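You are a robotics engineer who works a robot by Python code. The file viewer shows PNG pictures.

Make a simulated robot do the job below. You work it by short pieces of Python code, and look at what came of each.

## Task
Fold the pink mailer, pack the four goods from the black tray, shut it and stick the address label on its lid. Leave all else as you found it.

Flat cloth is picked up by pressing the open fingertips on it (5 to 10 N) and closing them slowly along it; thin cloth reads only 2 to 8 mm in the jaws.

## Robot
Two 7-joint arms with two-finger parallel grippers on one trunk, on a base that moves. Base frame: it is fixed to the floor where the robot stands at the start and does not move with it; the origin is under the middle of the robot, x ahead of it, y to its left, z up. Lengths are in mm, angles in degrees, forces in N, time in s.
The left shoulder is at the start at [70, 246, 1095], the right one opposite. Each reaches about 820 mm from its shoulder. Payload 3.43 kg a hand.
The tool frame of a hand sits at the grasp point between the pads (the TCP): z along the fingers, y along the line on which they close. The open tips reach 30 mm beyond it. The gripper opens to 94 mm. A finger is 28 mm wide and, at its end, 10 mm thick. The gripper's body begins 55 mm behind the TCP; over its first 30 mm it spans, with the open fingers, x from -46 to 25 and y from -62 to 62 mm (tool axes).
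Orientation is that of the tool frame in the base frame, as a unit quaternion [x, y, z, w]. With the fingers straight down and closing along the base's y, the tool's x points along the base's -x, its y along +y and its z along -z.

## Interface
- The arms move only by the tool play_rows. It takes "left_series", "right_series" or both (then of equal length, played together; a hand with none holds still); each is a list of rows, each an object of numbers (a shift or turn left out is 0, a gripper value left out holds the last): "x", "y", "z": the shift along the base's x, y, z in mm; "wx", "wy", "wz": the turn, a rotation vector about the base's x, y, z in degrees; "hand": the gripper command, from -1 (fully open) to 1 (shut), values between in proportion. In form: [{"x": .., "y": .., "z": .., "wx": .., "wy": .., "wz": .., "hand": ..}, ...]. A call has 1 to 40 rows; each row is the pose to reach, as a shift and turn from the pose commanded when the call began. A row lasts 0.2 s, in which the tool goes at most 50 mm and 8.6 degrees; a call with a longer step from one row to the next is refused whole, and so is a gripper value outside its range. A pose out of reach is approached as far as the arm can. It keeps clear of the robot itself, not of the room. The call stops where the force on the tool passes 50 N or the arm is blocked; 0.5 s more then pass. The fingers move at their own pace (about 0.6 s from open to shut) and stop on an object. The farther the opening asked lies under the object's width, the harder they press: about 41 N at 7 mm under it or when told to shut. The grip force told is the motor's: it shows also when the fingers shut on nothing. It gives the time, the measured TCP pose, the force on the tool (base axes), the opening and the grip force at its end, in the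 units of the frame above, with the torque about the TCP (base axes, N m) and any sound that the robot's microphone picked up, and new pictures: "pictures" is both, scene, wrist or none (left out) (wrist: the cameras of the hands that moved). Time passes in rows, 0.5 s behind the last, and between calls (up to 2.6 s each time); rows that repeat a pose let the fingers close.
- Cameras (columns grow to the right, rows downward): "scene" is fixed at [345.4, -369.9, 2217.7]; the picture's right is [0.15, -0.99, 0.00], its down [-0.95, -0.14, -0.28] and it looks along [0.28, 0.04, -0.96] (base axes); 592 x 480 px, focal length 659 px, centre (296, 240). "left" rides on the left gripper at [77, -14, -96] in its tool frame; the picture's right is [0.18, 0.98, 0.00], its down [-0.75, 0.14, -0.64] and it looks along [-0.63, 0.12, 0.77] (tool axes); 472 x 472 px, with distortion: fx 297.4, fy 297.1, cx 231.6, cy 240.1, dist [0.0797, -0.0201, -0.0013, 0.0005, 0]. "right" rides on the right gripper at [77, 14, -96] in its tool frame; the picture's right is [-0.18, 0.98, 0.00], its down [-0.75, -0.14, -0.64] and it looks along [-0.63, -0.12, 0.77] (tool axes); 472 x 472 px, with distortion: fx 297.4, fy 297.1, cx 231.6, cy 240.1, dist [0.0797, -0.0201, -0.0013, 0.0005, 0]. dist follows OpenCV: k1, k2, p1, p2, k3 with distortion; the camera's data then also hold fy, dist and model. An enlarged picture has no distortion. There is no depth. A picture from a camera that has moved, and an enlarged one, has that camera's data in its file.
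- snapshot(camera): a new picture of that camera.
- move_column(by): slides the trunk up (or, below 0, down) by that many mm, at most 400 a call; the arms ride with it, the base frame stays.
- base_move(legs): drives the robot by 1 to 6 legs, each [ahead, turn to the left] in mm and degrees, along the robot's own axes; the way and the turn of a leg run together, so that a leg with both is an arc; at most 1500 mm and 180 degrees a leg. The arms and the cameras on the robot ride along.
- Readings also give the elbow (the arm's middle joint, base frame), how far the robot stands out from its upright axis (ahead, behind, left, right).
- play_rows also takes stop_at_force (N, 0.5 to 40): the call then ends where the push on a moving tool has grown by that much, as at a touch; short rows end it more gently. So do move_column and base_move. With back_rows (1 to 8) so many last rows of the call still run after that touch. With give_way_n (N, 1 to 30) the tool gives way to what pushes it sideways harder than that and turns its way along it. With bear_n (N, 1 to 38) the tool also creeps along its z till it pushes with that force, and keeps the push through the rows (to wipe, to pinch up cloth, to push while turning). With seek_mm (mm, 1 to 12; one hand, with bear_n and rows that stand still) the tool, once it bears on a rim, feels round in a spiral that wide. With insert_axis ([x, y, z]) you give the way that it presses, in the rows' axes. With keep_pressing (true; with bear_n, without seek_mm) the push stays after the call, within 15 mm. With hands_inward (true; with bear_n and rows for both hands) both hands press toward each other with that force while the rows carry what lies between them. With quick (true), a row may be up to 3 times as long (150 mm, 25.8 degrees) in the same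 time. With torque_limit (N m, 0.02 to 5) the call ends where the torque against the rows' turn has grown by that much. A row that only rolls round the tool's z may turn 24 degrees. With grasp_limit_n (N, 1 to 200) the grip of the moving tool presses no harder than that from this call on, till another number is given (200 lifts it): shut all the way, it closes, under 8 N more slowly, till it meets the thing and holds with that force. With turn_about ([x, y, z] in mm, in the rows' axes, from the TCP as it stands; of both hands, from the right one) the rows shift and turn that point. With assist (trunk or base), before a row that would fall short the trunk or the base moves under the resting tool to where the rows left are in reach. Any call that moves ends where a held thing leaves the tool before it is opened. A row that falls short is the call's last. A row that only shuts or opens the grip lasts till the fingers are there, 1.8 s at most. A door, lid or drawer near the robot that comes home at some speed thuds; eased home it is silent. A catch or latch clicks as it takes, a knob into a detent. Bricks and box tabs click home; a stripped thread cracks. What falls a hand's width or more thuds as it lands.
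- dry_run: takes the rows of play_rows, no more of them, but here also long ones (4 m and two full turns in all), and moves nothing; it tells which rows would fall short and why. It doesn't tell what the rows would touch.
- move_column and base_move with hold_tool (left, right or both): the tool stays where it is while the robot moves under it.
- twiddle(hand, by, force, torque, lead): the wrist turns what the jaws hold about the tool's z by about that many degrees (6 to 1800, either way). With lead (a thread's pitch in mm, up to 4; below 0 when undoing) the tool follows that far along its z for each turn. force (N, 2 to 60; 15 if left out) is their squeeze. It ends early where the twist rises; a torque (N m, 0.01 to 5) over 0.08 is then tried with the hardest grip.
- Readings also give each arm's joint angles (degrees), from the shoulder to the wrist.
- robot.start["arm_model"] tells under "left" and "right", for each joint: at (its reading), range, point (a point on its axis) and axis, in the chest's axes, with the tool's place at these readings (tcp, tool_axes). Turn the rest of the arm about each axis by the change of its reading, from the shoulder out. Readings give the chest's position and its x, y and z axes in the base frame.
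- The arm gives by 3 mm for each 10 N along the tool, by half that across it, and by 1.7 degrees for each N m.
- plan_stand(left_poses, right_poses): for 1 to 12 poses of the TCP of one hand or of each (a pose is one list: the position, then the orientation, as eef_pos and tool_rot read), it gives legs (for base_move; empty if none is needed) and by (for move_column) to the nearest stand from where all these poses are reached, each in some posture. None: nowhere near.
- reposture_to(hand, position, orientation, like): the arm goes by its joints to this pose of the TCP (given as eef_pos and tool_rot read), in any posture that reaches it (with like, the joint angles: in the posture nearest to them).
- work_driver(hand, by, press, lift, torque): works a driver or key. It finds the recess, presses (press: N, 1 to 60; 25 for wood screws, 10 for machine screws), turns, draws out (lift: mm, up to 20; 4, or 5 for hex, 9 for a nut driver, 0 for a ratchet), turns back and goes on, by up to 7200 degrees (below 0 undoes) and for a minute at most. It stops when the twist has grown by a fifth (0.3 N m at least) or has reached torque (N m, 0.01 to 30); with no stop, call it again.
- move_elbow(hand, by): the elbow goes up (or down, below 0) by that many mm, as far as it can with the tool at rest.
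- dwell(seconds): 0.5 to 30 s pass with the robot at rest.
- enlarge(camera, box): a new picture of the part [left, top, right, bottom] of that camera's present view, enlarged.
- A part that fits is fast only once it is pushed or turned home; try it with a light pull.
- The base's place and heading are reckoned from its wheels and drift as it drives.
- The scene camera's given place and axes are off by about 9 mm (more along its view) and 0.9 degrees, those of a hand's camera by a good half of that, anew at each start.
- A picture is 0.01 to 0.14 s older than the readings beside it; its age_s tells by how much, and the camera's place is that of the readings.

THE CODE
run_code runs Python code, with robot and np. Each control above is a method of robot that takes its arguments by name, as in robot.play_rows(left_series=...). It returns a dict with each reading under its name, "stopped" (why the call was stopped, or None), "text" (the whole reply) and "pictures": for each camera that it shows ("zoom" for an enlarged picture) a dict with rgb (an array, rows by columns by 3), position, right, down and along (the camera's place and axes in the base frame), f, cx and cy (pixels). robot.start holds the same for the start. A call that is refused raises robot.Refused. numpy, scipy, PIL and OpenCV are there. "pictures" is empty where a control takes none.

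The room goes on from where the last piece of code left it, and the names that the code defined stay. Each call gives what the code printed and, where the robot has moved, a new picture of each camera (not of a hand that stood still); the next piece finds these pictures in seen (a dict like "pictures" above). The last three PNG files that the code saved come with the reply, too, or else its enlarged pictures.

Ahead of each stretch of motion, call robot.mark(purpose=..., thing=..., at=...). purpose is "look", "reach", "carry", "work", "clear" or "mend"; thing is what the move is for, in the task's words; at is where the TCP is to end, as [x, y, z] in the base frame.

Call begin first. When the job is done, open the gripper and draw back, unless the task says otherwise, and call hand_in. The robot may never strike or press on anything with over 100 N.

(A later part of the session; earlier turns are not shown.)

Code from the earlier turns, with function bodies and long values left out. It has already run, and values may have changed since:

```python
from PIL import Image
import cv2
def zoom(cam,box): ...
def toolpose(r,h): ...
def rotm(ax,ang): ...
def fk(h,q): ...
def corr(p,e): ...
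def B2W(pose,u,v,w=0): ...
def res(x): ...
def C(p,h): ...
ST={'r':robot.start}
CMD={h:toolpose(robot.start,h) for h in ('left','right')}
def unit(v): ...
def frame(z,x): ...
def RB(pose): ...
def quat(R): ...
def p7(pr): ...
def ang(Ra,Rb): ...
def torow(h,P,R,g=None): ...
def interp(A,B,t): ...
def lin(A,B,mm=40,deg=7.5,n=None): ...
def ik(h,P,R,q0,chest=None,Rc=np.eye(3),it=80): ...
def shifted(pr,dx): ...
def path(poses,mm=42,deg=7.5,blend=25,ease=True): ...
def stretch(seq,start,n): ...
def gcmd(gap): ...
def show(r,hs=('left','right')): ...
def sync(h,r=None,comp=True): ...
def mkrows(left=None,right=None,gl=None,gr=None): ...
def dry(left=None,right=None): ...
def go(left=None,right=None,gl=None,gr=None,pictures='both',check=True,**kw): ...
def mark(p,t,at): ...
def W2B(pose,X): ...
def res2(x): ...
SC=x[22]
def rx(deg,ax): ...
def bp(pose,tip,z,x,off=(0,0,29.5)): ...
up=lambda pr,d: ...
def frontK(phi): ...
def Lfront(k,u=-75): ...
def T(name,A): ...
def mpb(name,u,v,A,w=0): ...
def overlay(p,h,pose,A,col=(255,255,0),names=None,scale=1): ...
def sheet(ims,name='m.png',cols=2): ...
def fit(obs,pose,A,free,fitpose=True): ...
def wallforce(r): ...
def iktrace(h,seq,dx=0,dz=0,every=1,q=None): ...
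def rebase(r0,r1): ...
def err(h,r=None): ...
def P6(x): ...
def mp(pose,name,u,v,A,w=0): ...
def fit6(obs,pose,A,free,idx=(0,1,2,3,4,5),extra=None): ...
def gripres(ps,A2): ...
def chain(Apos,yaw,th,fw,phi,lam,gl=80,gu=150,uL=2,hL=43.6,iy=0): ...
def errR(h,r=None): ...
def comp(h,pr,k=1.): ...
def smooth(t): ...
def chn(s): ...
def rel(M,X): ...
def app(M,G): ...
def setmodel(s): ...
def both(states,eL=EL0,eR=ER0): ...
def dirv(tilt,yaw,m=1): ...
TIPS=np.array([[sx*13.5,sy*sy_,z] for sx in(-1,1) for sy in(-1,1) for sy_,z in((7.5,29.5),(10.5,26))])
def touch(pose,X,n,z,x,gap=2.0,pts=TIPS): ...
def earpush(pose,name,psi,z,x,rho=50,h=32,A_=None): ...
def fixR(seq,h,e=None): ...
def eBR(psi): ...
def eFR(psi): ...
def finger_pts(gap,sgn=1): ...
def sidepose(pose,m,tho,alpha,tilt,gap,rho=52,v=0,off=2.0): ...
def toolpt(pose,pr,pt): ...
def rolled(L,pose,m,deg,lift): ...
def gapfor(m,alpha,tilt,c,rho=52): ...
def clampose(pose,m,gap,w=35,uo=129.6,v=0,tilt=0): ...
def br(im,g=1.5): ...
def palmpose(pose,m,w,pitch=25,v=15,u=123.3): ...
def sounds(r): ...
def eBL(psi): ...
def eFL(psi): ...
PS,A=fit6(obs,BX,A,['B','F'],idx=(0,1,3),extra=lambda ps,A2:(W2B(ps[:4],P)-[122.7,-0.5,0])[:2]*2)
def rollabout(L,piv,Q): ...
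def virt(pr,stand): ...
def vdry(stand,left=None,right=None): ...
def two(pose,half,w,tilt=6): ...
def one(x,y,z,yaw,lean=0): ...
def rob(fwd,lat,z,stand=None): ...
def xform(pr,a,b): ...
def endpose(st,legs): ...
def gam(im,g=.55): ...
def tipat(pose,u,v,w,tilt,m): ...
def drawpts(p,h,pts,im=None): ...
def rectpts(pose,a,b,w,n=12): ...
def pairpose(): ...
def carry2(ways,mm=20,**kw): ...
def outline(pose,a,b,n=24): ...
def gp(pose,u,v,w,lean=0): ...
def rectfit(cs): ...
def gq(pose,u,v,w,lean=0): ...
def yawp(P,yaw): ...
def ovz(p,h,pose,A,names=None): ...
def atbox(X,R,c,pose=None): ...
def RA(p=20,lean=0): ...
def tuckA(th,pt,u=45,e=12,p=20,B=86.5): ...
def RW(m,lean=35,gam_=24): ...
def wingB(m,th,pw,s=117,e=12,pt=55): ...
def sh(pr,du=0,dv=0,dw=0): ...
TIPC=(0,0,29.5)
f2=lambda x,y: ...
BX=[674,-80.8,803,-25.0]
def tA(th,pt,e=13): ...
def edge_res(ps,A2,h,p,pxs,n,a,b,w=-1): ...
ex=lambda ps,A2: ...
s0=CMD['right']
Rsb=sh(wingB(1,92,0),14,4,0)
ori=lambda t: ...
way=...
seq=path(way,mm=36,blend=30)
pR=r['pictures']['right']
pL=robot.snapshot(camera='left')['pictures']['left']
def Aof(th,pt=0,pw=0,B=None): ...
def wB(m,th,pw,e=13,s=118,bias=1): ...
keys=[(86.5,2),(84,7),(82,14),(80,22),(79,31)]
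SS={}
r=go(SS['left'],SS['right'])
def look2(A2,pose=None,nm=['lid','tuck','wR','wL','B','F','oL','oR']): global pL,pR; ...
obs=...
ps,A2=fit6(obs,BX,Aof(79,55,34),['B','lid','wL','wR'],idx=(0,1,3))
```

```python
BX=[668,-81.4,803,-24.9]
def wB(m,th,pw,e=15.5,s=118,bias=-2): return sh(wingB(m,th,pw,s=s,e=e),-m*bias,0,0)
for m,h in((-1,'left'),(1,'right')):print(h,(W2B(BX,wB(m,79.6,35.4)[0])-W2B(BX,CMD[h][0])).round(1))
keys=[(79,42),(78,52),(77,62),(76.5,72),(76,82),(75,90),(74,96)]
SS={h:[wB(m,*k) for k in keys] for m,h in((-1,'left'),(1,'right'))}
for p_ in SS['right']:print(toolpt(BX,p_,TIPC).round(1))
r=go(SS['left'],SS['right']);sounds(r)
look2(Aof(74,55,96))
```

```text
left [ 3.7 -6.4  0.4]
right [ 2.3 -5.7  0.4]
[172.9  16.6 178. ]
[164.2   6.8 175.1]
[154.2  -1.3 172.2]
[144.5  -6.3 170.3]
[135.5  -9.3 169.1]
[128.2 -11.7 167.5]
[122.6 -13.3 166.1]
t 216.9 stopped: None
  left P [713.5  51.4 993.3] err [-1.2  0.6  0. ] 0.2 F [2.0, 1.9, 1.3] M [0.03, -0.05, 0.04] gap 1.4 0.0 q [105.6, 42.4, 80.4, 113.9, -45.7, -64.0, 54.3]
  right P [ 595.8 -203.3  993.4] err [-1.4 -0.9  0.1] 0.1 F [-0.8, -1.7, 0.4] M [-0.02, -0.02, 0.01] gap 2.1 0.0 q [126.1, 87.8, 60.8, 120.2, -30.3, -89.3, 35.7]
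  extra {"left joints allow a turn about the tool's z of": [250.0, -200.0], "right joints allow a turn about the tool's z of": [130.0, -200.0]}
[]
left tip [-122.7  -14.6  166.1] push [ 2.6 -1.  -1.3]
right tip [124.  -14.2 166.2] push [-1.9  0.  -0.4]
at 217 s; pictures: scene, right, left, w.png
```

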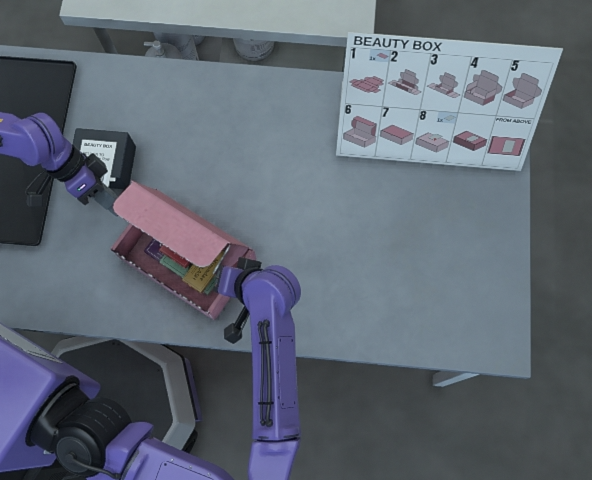

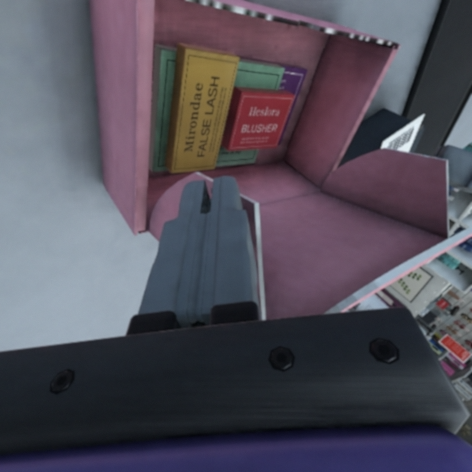

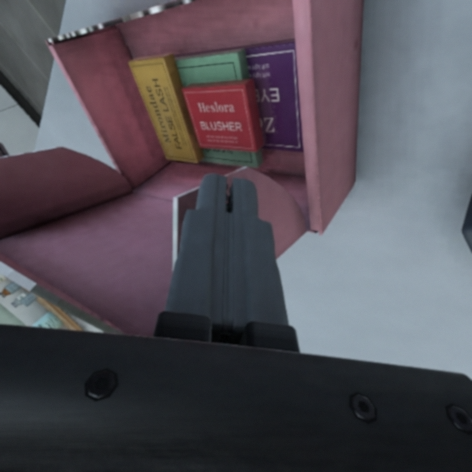

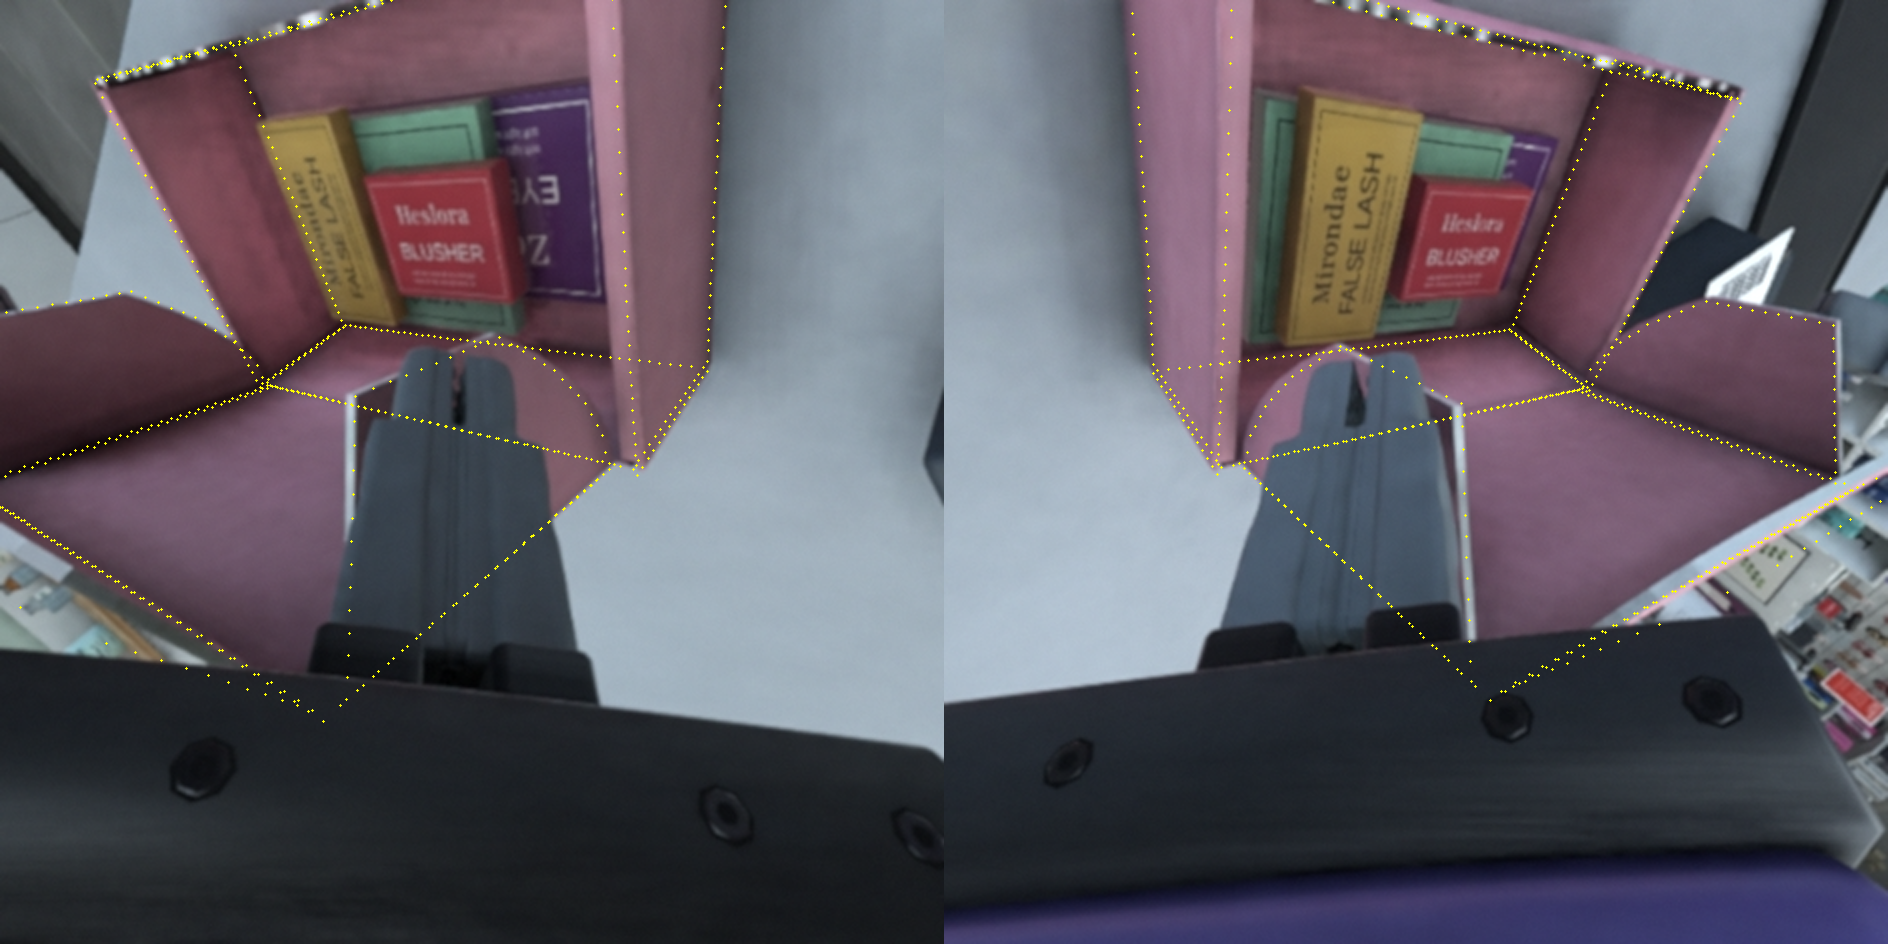

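```python
keys=[(70,96),(64,96),(58,96),(52,96),(46,96),(41,96),(37,96),(34,96)]
SS={h:[wB(m,*k) for k in keys] for m,h in((-1,'left'),(1,'right'))}
for p_ in SS['right']:print(toolpt(BX,p_,TIPC).round(1),min(toolpt(BX,p_,t)[2] for t in TIPS).round(1))
mark('work','mailer lid',SS['right'][-1][0])
r=go(SS['left'],SS['right']);sounds(r)
look2(Aof(34,58,96))
```

```text
[122.6 -20.  160.1] 153.0
[122.6 -29.2 150.2] 143.1
[122.6 -37.3 139.3] 132.3
[122.6 -44.3 127.7] 120.7
[122.6 -50.  115.5] 108.4
[122.6 -53.7 104.8] 97.7
[122.6 -56.   96.1] 89.0
[122.6 -57.4  89.5] 82.4
t 218.8 stopped: None
  left P [673.1  69.6 916.2] err [-1.6  0.3 -0.4] 0.2 F [1.0, 1.0, 0.7] M [-0.01, 0.02, 0.01] gap 1.5 0.1 q [101.0, 45.0, 73.1, 123.8, -61.7, -52.3, 57.0]
  right P [ 555.7 -184.6  916.7] err [-1.5 -0.8  0.1] 0.2 F [0.5, 0.3, -0.3] M [0.05, -0.01, 0.01] gap 2.6 0.2 q [121.1, 98.0, 54.3, 129.5, -43.2, -81.7, 30.0]
  extra {"left joints allow a turn about the tool's z of": [240.0, -220.0], "right joints allow a turn about the tool's z of": [140.0, -200.0]}
[]
left tip [-122.2  -58.9   89. ] push [ 1.3 -0.5 -0.7]
right tip [123.9 -58.4  89.6] push [ 0.5 -0.3  0.3]
at 219 s; pictures: scene, right, left, w.png
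```

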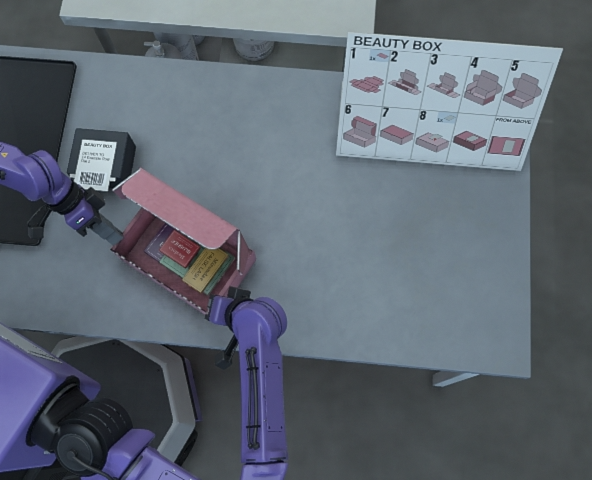

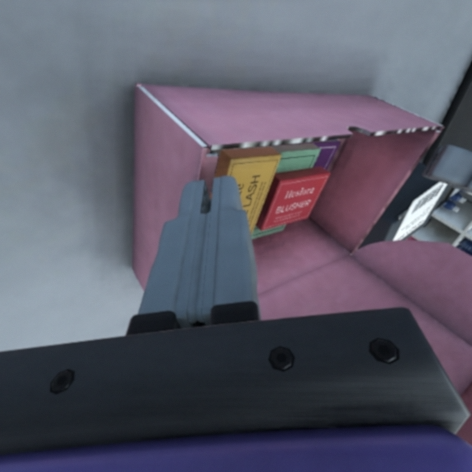

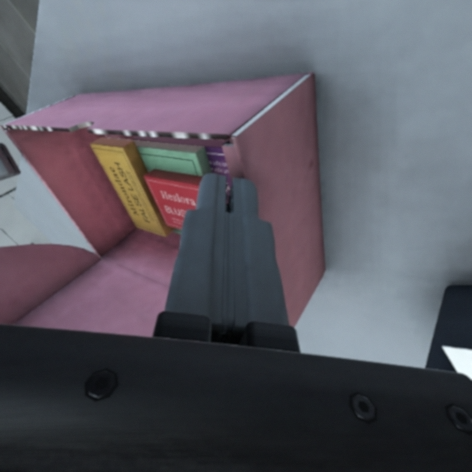

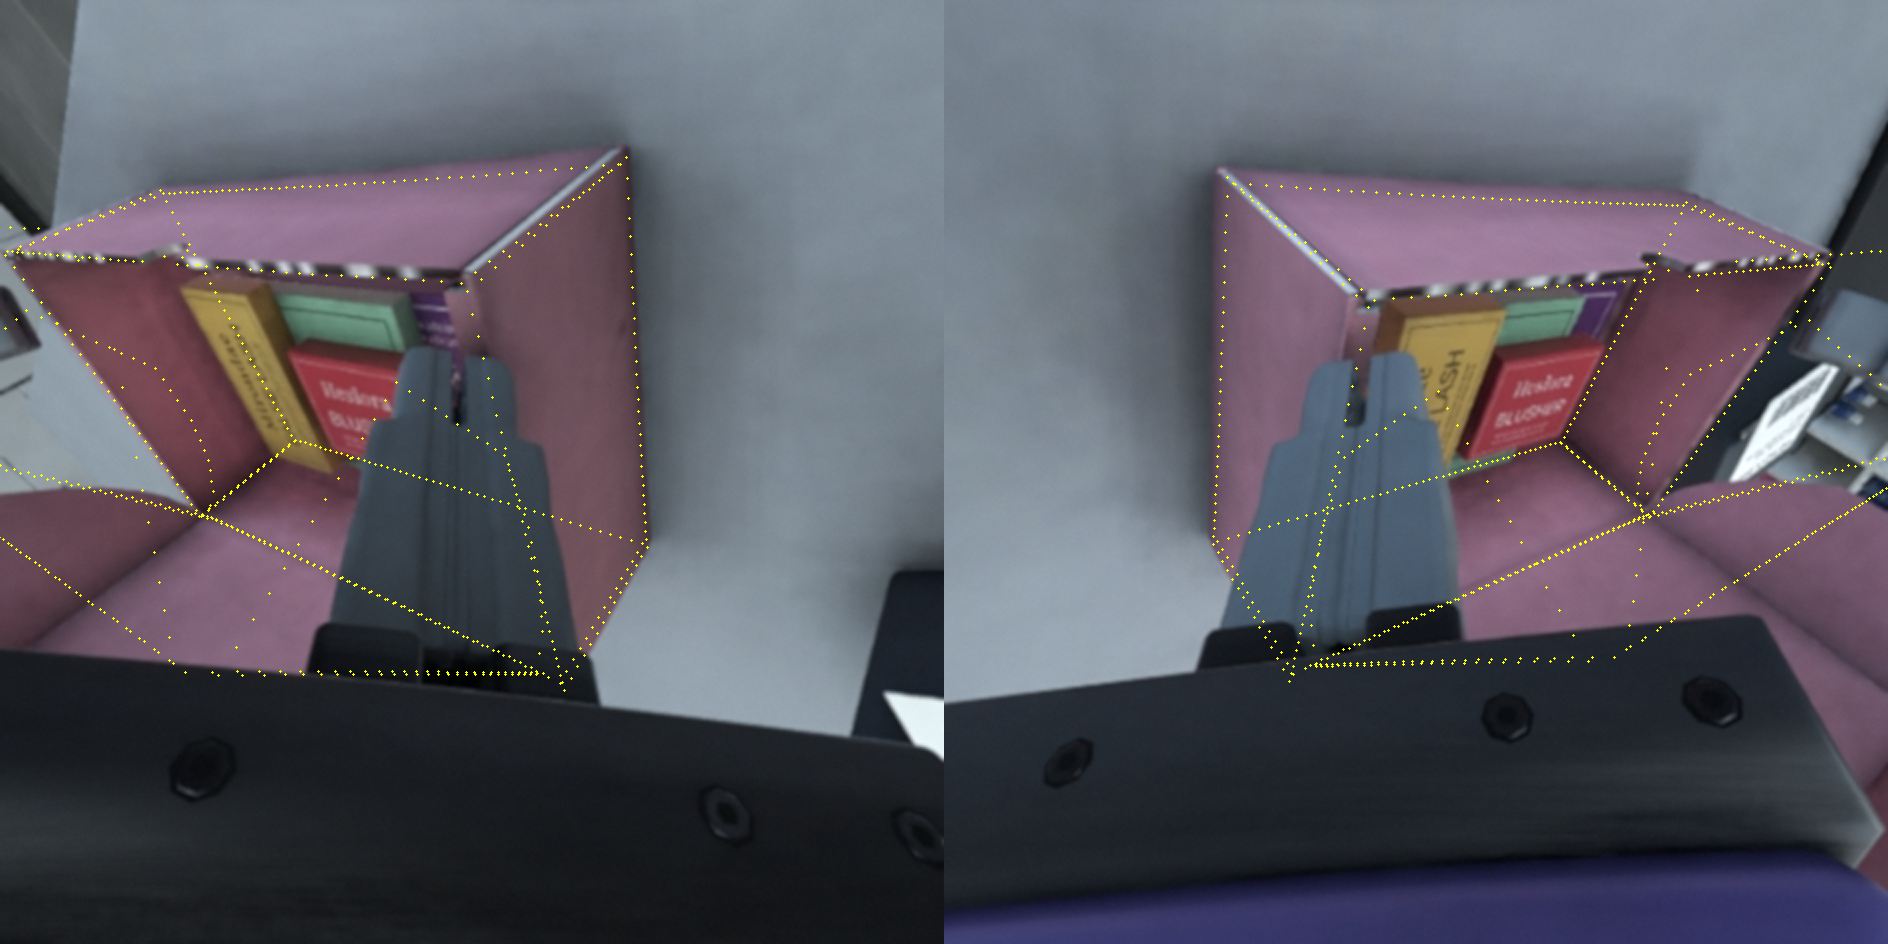

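```python
zs=zoom('scene',[100,150,280,325])
Image.fromarray(cv2.resize(zs['rgb'],None,fx=2,fy=2,interpolation=cv2.INTER_CUBIC)).save('s0.png')
obs=[('left',pL,f2(630,147),'base',(-127.5,-81,-2)),('left',pL,f2(648,543),'base',(-127.5,81,-2)),('right',pR,f2(1218-944,168),'base',(127.5,-81,-2)),('right',pR,f2(1214-944,543),'base',(127.5,81,-2))]
ex=lambda ps,A2:edge_res(ps,A2,'left',pL,[f2(35,645),f2(120,580)],'lid',(116.5,170),(116.5,300),0)+edge_res(ps,A2,'right',pR,[f2(1880-944,676),f2(1770-944,598)],'lid',(-116.5,170),(-116.5,300),0)
ps,A2=fit6(obs,BX,Aof(80,58,54,B=88),['lid'],idx=(0,1,3),extra=ex);print('theta',180-A2['B']-A2['lid'])
Image.fromarray(overlay(zs,'scene',ps,A2,names=['lid','tuck','wL','wR','F','rL','rR'],scale=2)).save('s.png')
look2(A2,ps[:4])
```

```text
pose [666.6 -80.4 803.  -24.3   0.    0. ] {'lid': 9.8} 
res mm [-0.3 -1.   1.7 -0.3  0.8  1.7 -0.8 -0.5  3.7 -0.5  0.   2.3]
theta 82.22588218425814
left tip [-122.5  -55.9   89. ] push [ 1.3 -0.5 -0.7]
right tip [123.6 -58.   89.6] push [ 0.5 -0.3  0.3]
at 219 s; pictures: s0.png, s.png, w.png
```

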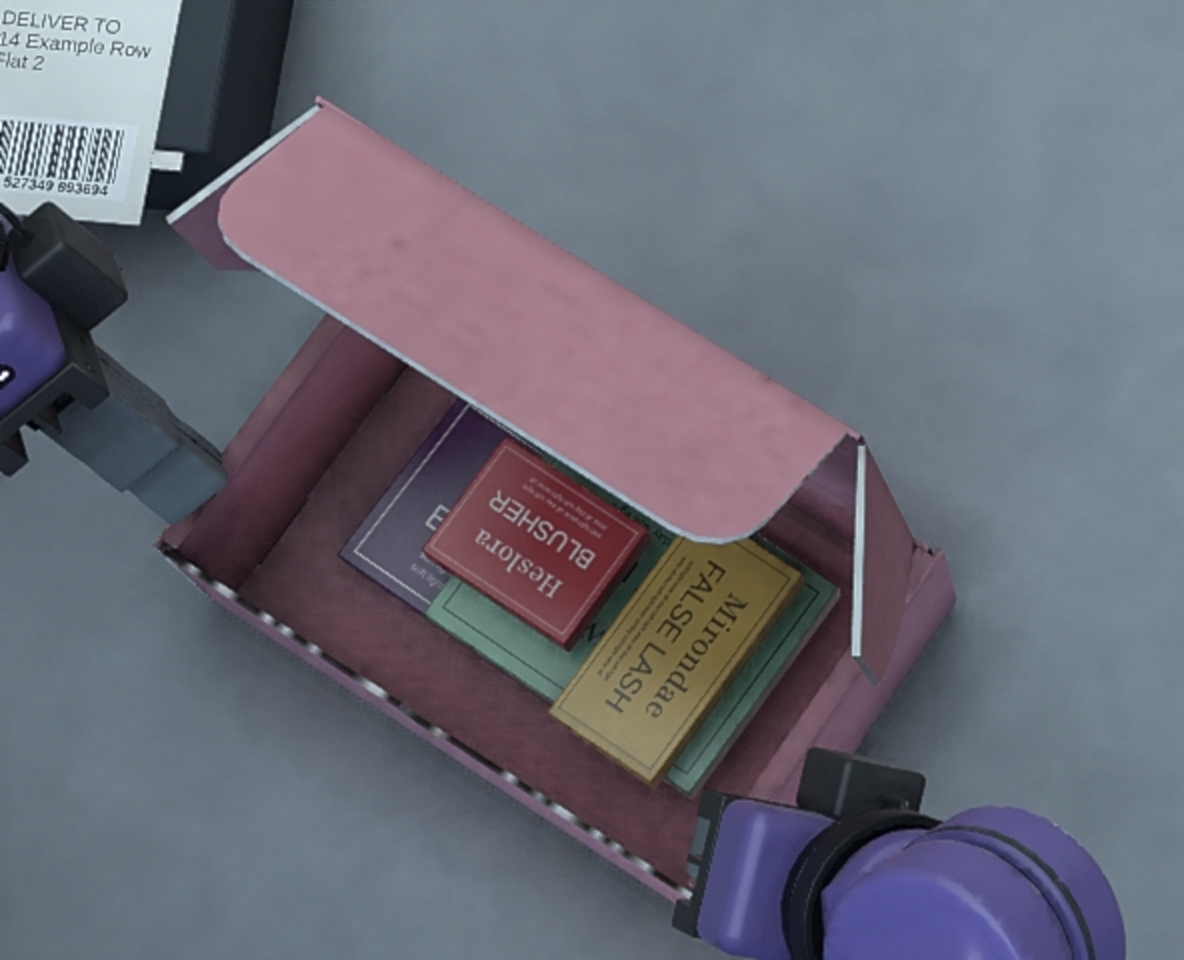

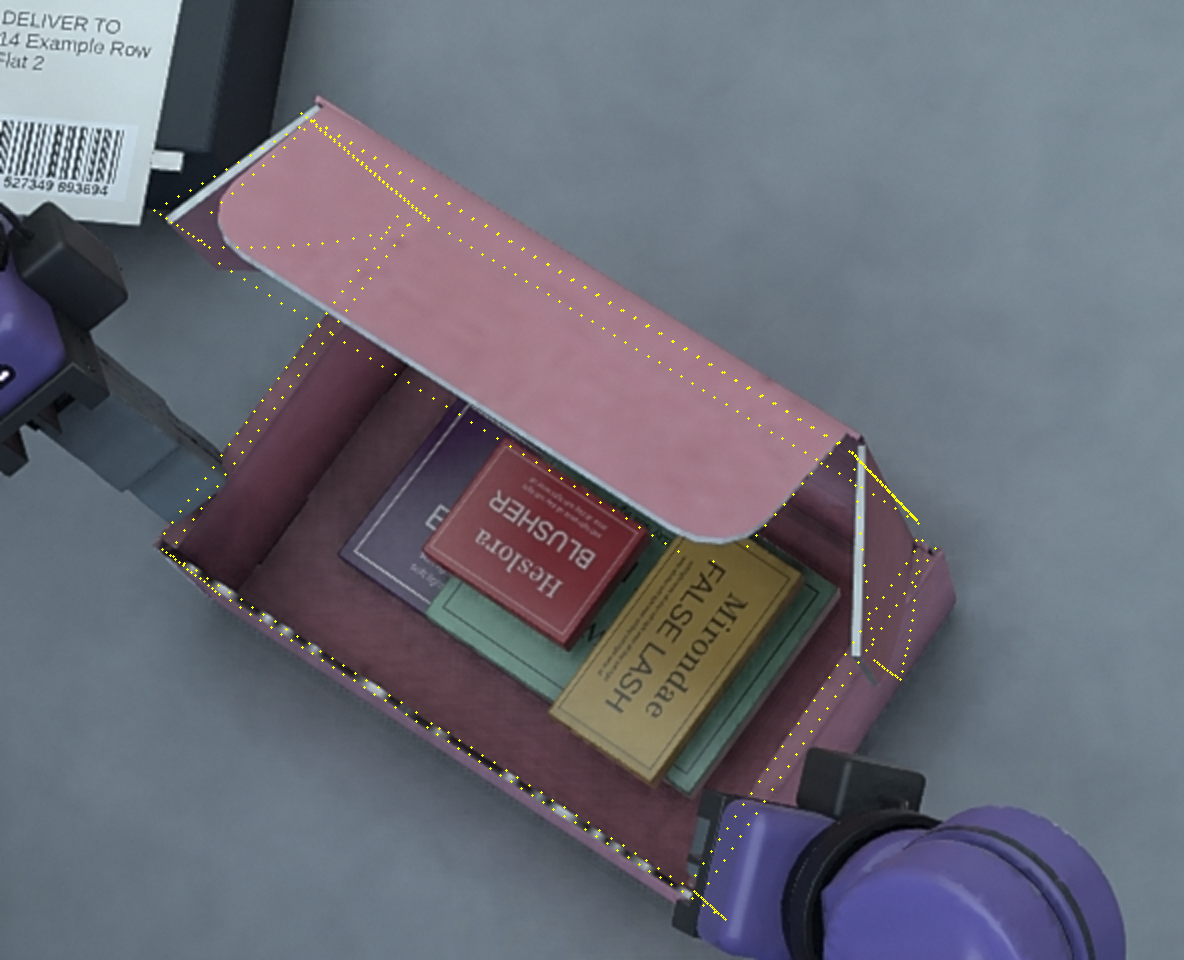

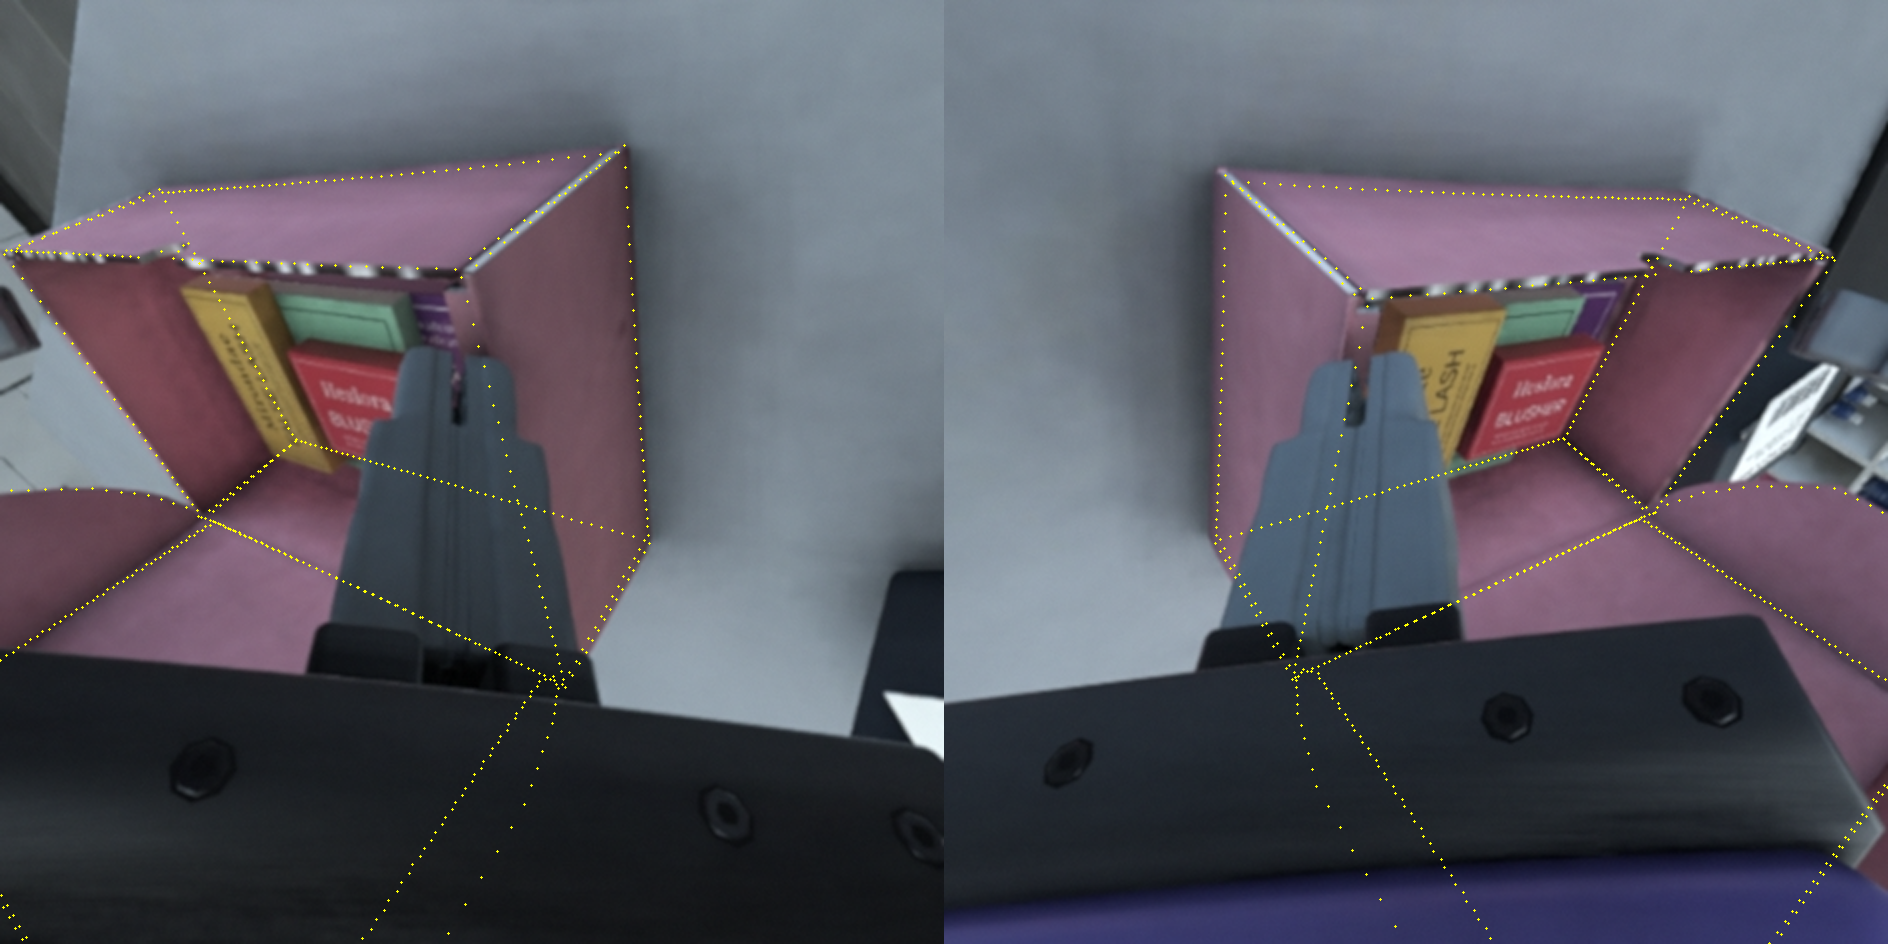

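```python
BX=[666.6,-80.4,803,-24.3]
def Aof(th,pt=0,pw=0,B=None):
    A2=dict(A);A2['B']=B if B is not None else min(90.5,87+.4*max(0,84-th));A2['lid']=180-th-A2['B'];A2['tuck']=pt;A2['wL']=A2['wR']=pw;return A2
def wC(m,th,pw=99,rho=22,s=122,bias=1.5):
    A2=Aof(th,56,pw);R=RW(m);n='wR' if m==1 else 'wL';sy=1 if -m*R[0,1]>0 else -1
    return sh(atbox(mpb(n,m*(116.5+rho/SC),159+s/SC,A2,-2),R,(-13.5,sy*10.5,29.5)),-m*bias,0,0)
SS={}
for m,h in((-1,'left'),(1,'right')):
    inn=wC(m,83);out=sh(wC(m,84),m*50,0,0)
    SS[h]=path([CMD[h],atbox((m*176,-12,150),RW(m),TIPC),out],mm=36,blend=30)+[sh(inn,m*d,0,0) for d in (34,20,9,0)]+[wC(m,t) for t in (79,74,69,64)]
for p_ in SS['right']:print(toolpt(BX,p_,TIPC).round(1))
mark('mend','mailer lid side wings',SS['right'][-1][0])
r=go(SS['left'],SS['right']);sounds(r)
look2(Aof(64,56,99))
```

```text
[132.2 -48.7 100.6]
[150.1 -33.7 120.7]
[166.7 -17.7 141. ]
[174.5   4.2 160.9]
[173.8  29.4 178.7]
[173.2  40.8 186.6]
[157.2  38.2 186. ]
[143.2  38.2 186. ]
[132.2  38.2 186. ]
[123.2  38.2 186. ]
[123.2  27.8 183.3]
[123.2  15.9 178.9]
[123.2   6.4 173.8]
[123.2  -2.6 167.8]
t 222.1 stopped: None
  left P [721.5  48.3 995.8] err [-0.4 -0.1  0.9] 0.3 F [2.1, 3.0, 1.1] M [0.0, -0.03, 0.01] gap 1.3 0.1 q [107.3, 41.7, 78.9, 112.4, -44.2, -63.3, 53.2]
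  right P [ 605.5 -206.8  995.8] err [-1.1  0.2  0.9] 0.3 F [-0.9, -3.0, 1.0] M [-0.01, 0.01, -0.01] gap 2.4 0.1 q [124.5, 85.5, 62.2, 117.7, -29.3, -89.0, 34.4]
  extra {"left joints allow a turn about the tool's z of": [250.0, -200.0], "right joints allow a turn about the tool's z of": [140.0, -200.0]}
[]
left tip [-123.    -2.8  168.6] push [ 3.6 -0.7 -1.1]
right tip [123.4  -3.6 168.7] push [-3.1 -0.4 -1. ]
at 222 s; pictures: scene, right, left, w.png
```

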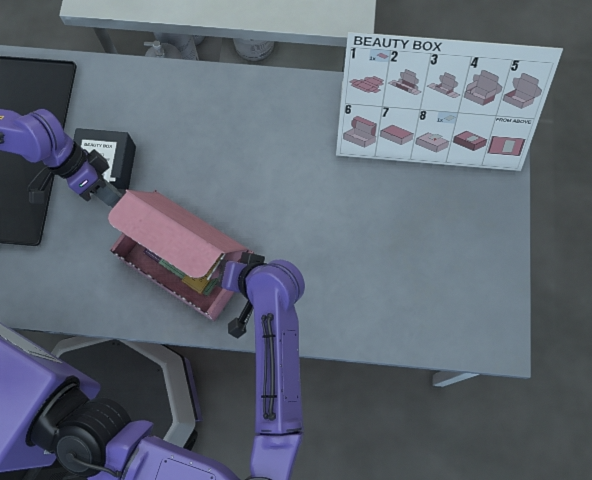

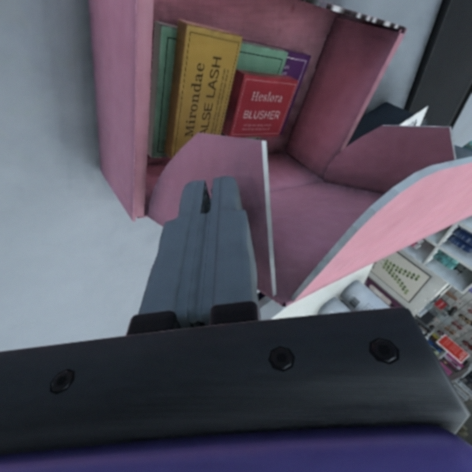

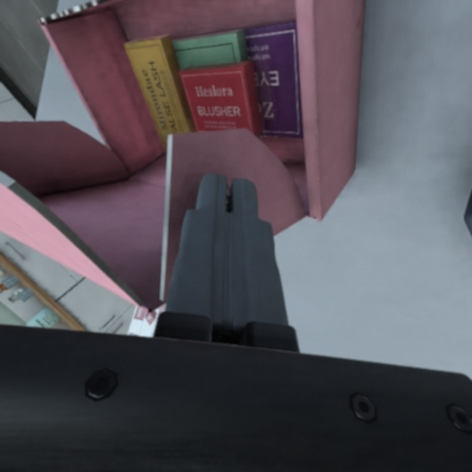

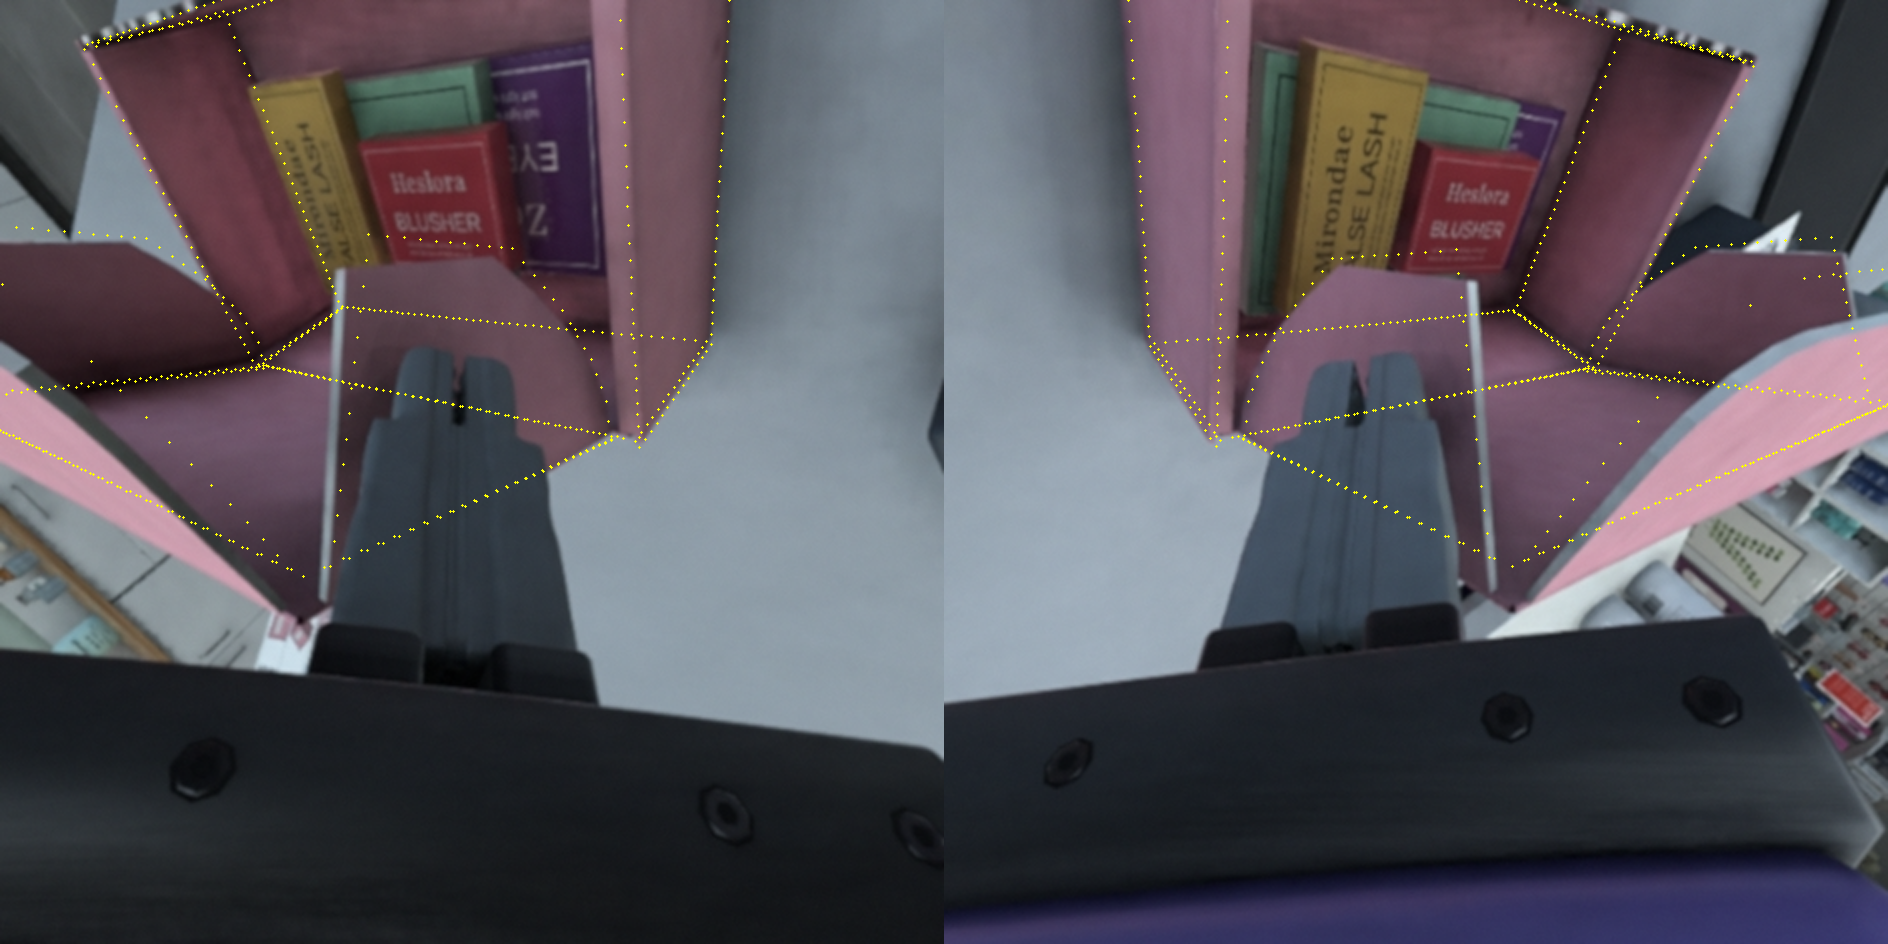

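```python
obs=[('left',pL,f2(341,269),'wL',(-186,284.5,-1)),('left',pL,f2(492,257),'wL',(-186,227,-1)),('left',pL,f2(324,600),'wL',(-116.5,308,-1)),('left',pL,f2(713,341),'base',(-127.5,81,-2)),('left',pL,f2(130,243),'wR',(186,227,-1)),
('right',pR,f2(1472-944,282),'wR',(186,284.5,-1)),('right',pR,f2(1340-944,267),'wR',(186,227,-1)),('right',pR,f2(1493-944,590),'wR',(116.5,308,-1)),('right',pR,f2(1147-944,342),'base',(127.5,81,-2)),('right',pR,f2(1843-944,254),'wL',(-186,284.5,-1))]
ps,A2=fit6(obs,BX,Aof(67,56,99),['B','lid','wL','wR'],idx=(0,1,3));print('theta',180-A2['B']-A2['lid'],W2B(BX,ps[:3]))
def onpanel(ps,A2,h,n):
    P,R=toolpose(ST['r'],h);Rp,t=T(n,A2);out=[]
    for c in [(sx*13.5,sy*10.5,29.5) for sx in(-1,1) for sy in(-1,1)]:
        X=Rp.T@(W2B(ps[:4],P+R@np.array(c))-t);out.append((abs(X[0])-116.5*SC,X[1]-159*SC,X[2]))
    return np.array(out).round(1)
print(onpanel(ps,A2,'left','wL'));print(onpanel(ps,A2,'right','wR'))
```

```text
pose [665.2 -80.  803.  -24.3   0.    0. ] {'B': 92.1, 'lid': 19.4, 'wL': 101.4, 'wR': 99.1} 
res mm [-0.2 -0.3  0.1 -0.1  1.3  0.6  0.3 -0.4  0.6 -0.5 -0.3 -0.4  0.1 -0.4
 -1.1  0.5 -0.4  0.4  0.2  0.2]
theta 68.55010785884542 [ 0.2331519 -1.4283915  0.       ]
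[[ 28.2 119.6  -2.6]
 [ 21.2 106.2 -17.3]
 [ 51.2 122.6 -16.4]
 [ 44.2 109.2 -31. ]]
[[ 22.7 106.5 -16.5]
 [ 29.  119.9  -1.6]
 [ 46.4 109.6 -29.3]
 [ 52.6 123.  -14.3]]
at 222 s; pictures: none, as the robot has not moved
```

```python
BX=[665.2,-80,803,-24.3]
SS={h:[wC(m,t,pw=98) for t in (60,55,50,45,40,35,30,27)] for m,h in((-1,'left'),(1,'right'))}
mark('work','mailer lid',SS['right'][-1][0])
r=go(SS['left'],SS['right']);sounds(r)
look2(Aof(33,54,98))
```

```text
t 224.2 stopped: None
  left P [678.4  68.3 930.1] err [-0.8  0.5 -0.6] 0.3 F [0.0, 0.2, -0.6] M [0.01, -0.02, 0.02] gap 1.4 0.1 q [103.8, 44.9, 72.8, 123.1, -58.5, -52.8, 56.6]
  right P [ 563.1 -188.   930.7] err [-0.5  0.3 -0. ] 0.3 F [0.1, 0.0, -0.1] M [-0.01, -0.01, 0.01] gap 2.8 0.1 q [120.7, 96.0, 57.1, 127.9, -40.1, -83.4, 30.3]
  extra {"left joints allow a turn about the tool's z of": [240.0, -220.0], "right joints allow a turn about the tool's z of": [140.0, -200.0]}
[]
left tip [-123.6  -48.9  103. ] push [0.2 0.1 0.6]
right tip [123.5 -48.7 103.6] push [ 0.  -0.1  0.1]
at 224 s; pictures: scene, right, left, w.png
```

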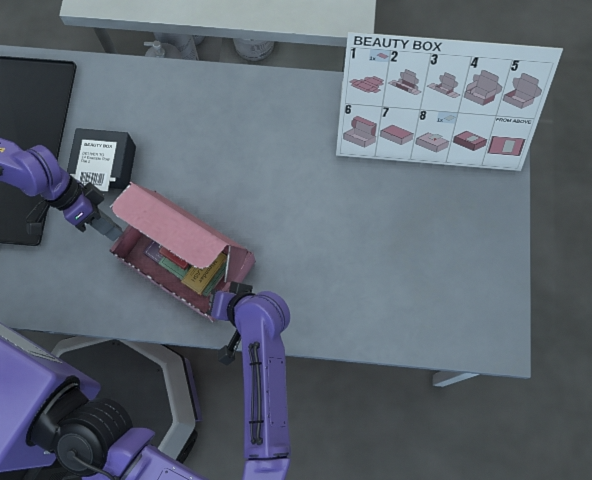

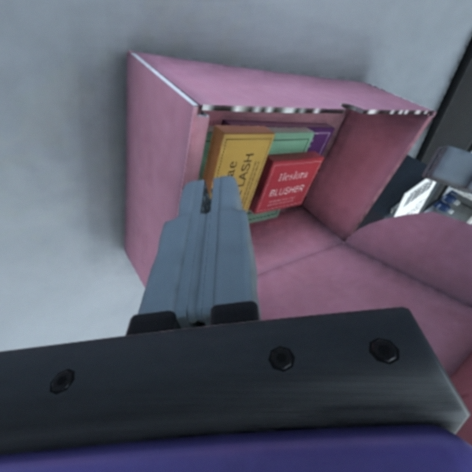

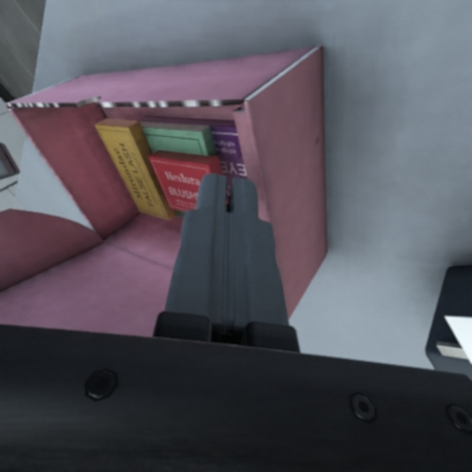

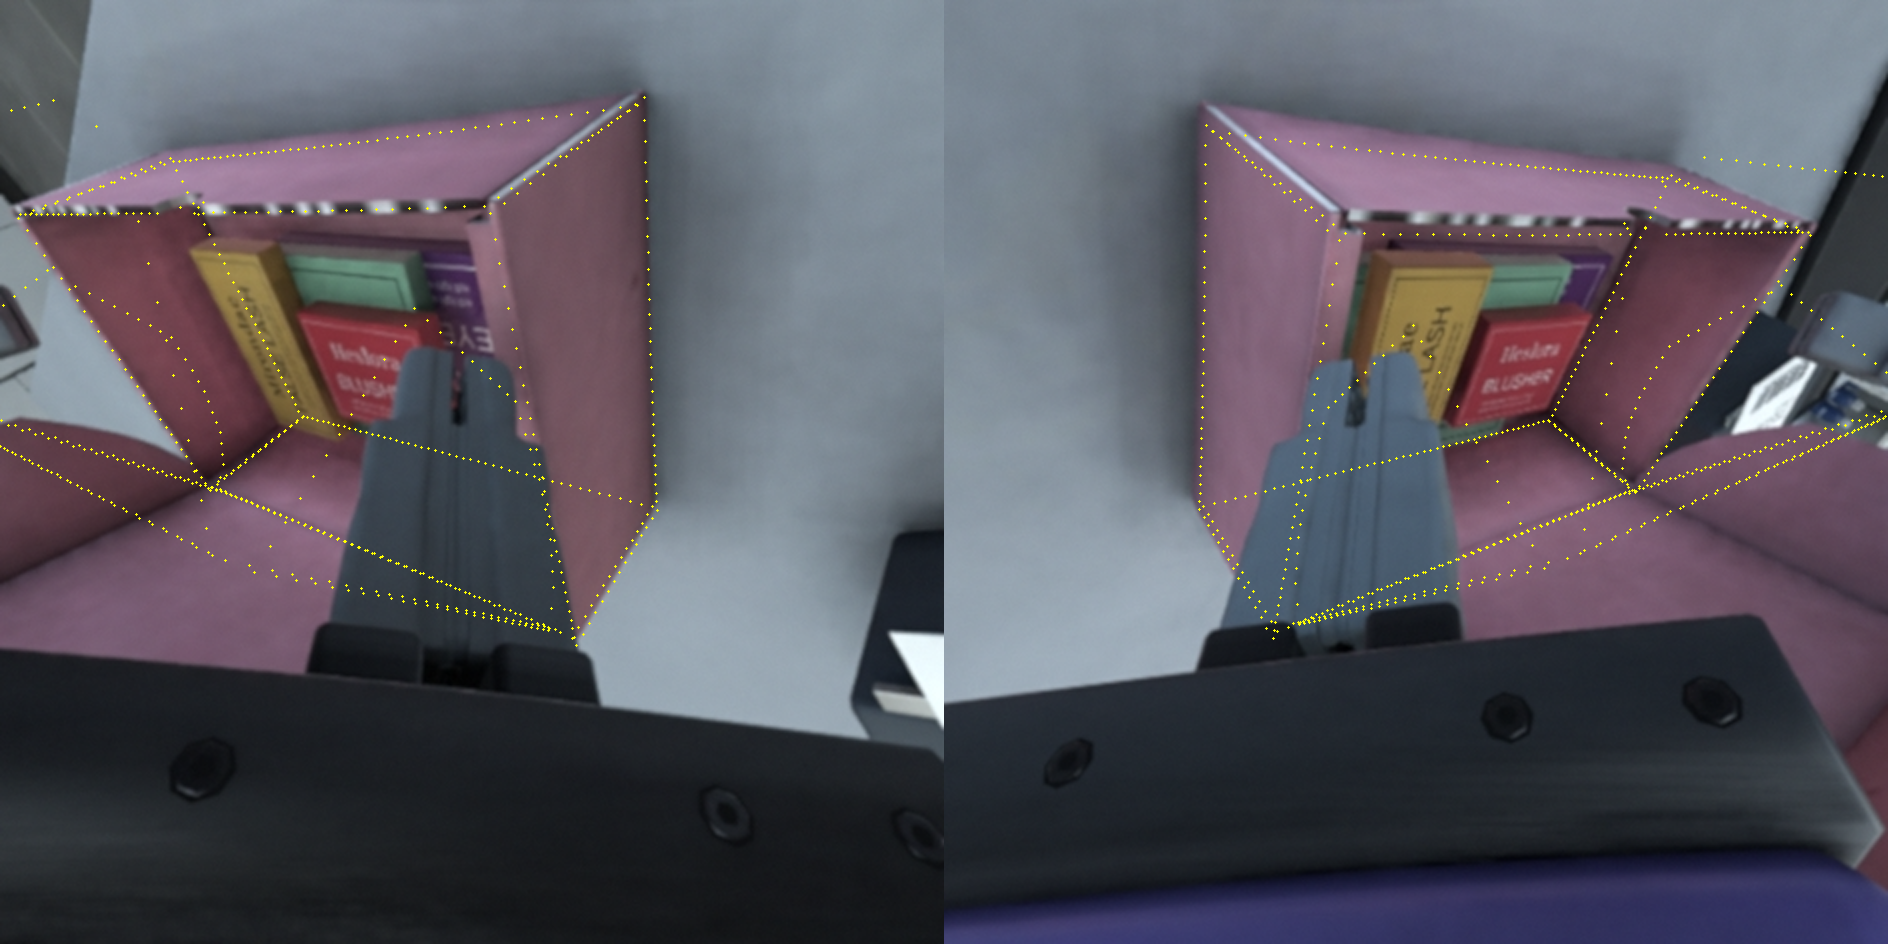

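```python
zs=zoom('scene',[100,160,280,335])
obs=[('left',pL,f2(647,92),'base',(-127.5,-81,-2)),('left',pL,f2(655,507),'base',(-127.5,81,-2)),('right',pR,f2(1200-944,102),'base',(127.5,-81,-2)),('right',pR,f2(1195-944,497),'base',(127.5,81,-2))]
ex=lambda ps,A2:edge_res(ps,A2,'left',pL,[f2(5,580),f2(100,533)],'lid',(116.5,170),(116.5,300),0)+edge_res(ps,A2,'right',pR,[f2(1880-944,608),f2(1770-944,553)],'lid',(-116.5,170),(-116.5,300),0)
ps,A2=fit6(obs,BX,Aof(72,54,66,B=88),['lid'],idx=(0,1,3),extra=ex);print('theta',180-A2['B']-A2['lid'])
Image.fromarray(overlay(zs,'scene',ps,A2,names=['lid','tuck','wL','wR','F','rL','rR'],scale=2)).save('s.png')
look2(A2,ps[:4])
```

```text
pose [661.8 -79.2 803.  -25.    0.    0. ] {'lid': 19.8} 
res mm [ 0.9 -1.3  0.3 -0.8  0.6  0.3 -1.2  2.1  2.8 -0.8 -0.2  2.9]
theta 72.19373500641363
left tip [-123.7  -47.   103. ] push [0.2 0.1 0.6]
right tip [123.3 -43.7 103.6] push [ 0.  -0.1  0.1]
at 224 s; pictures: s.png, w.png
```

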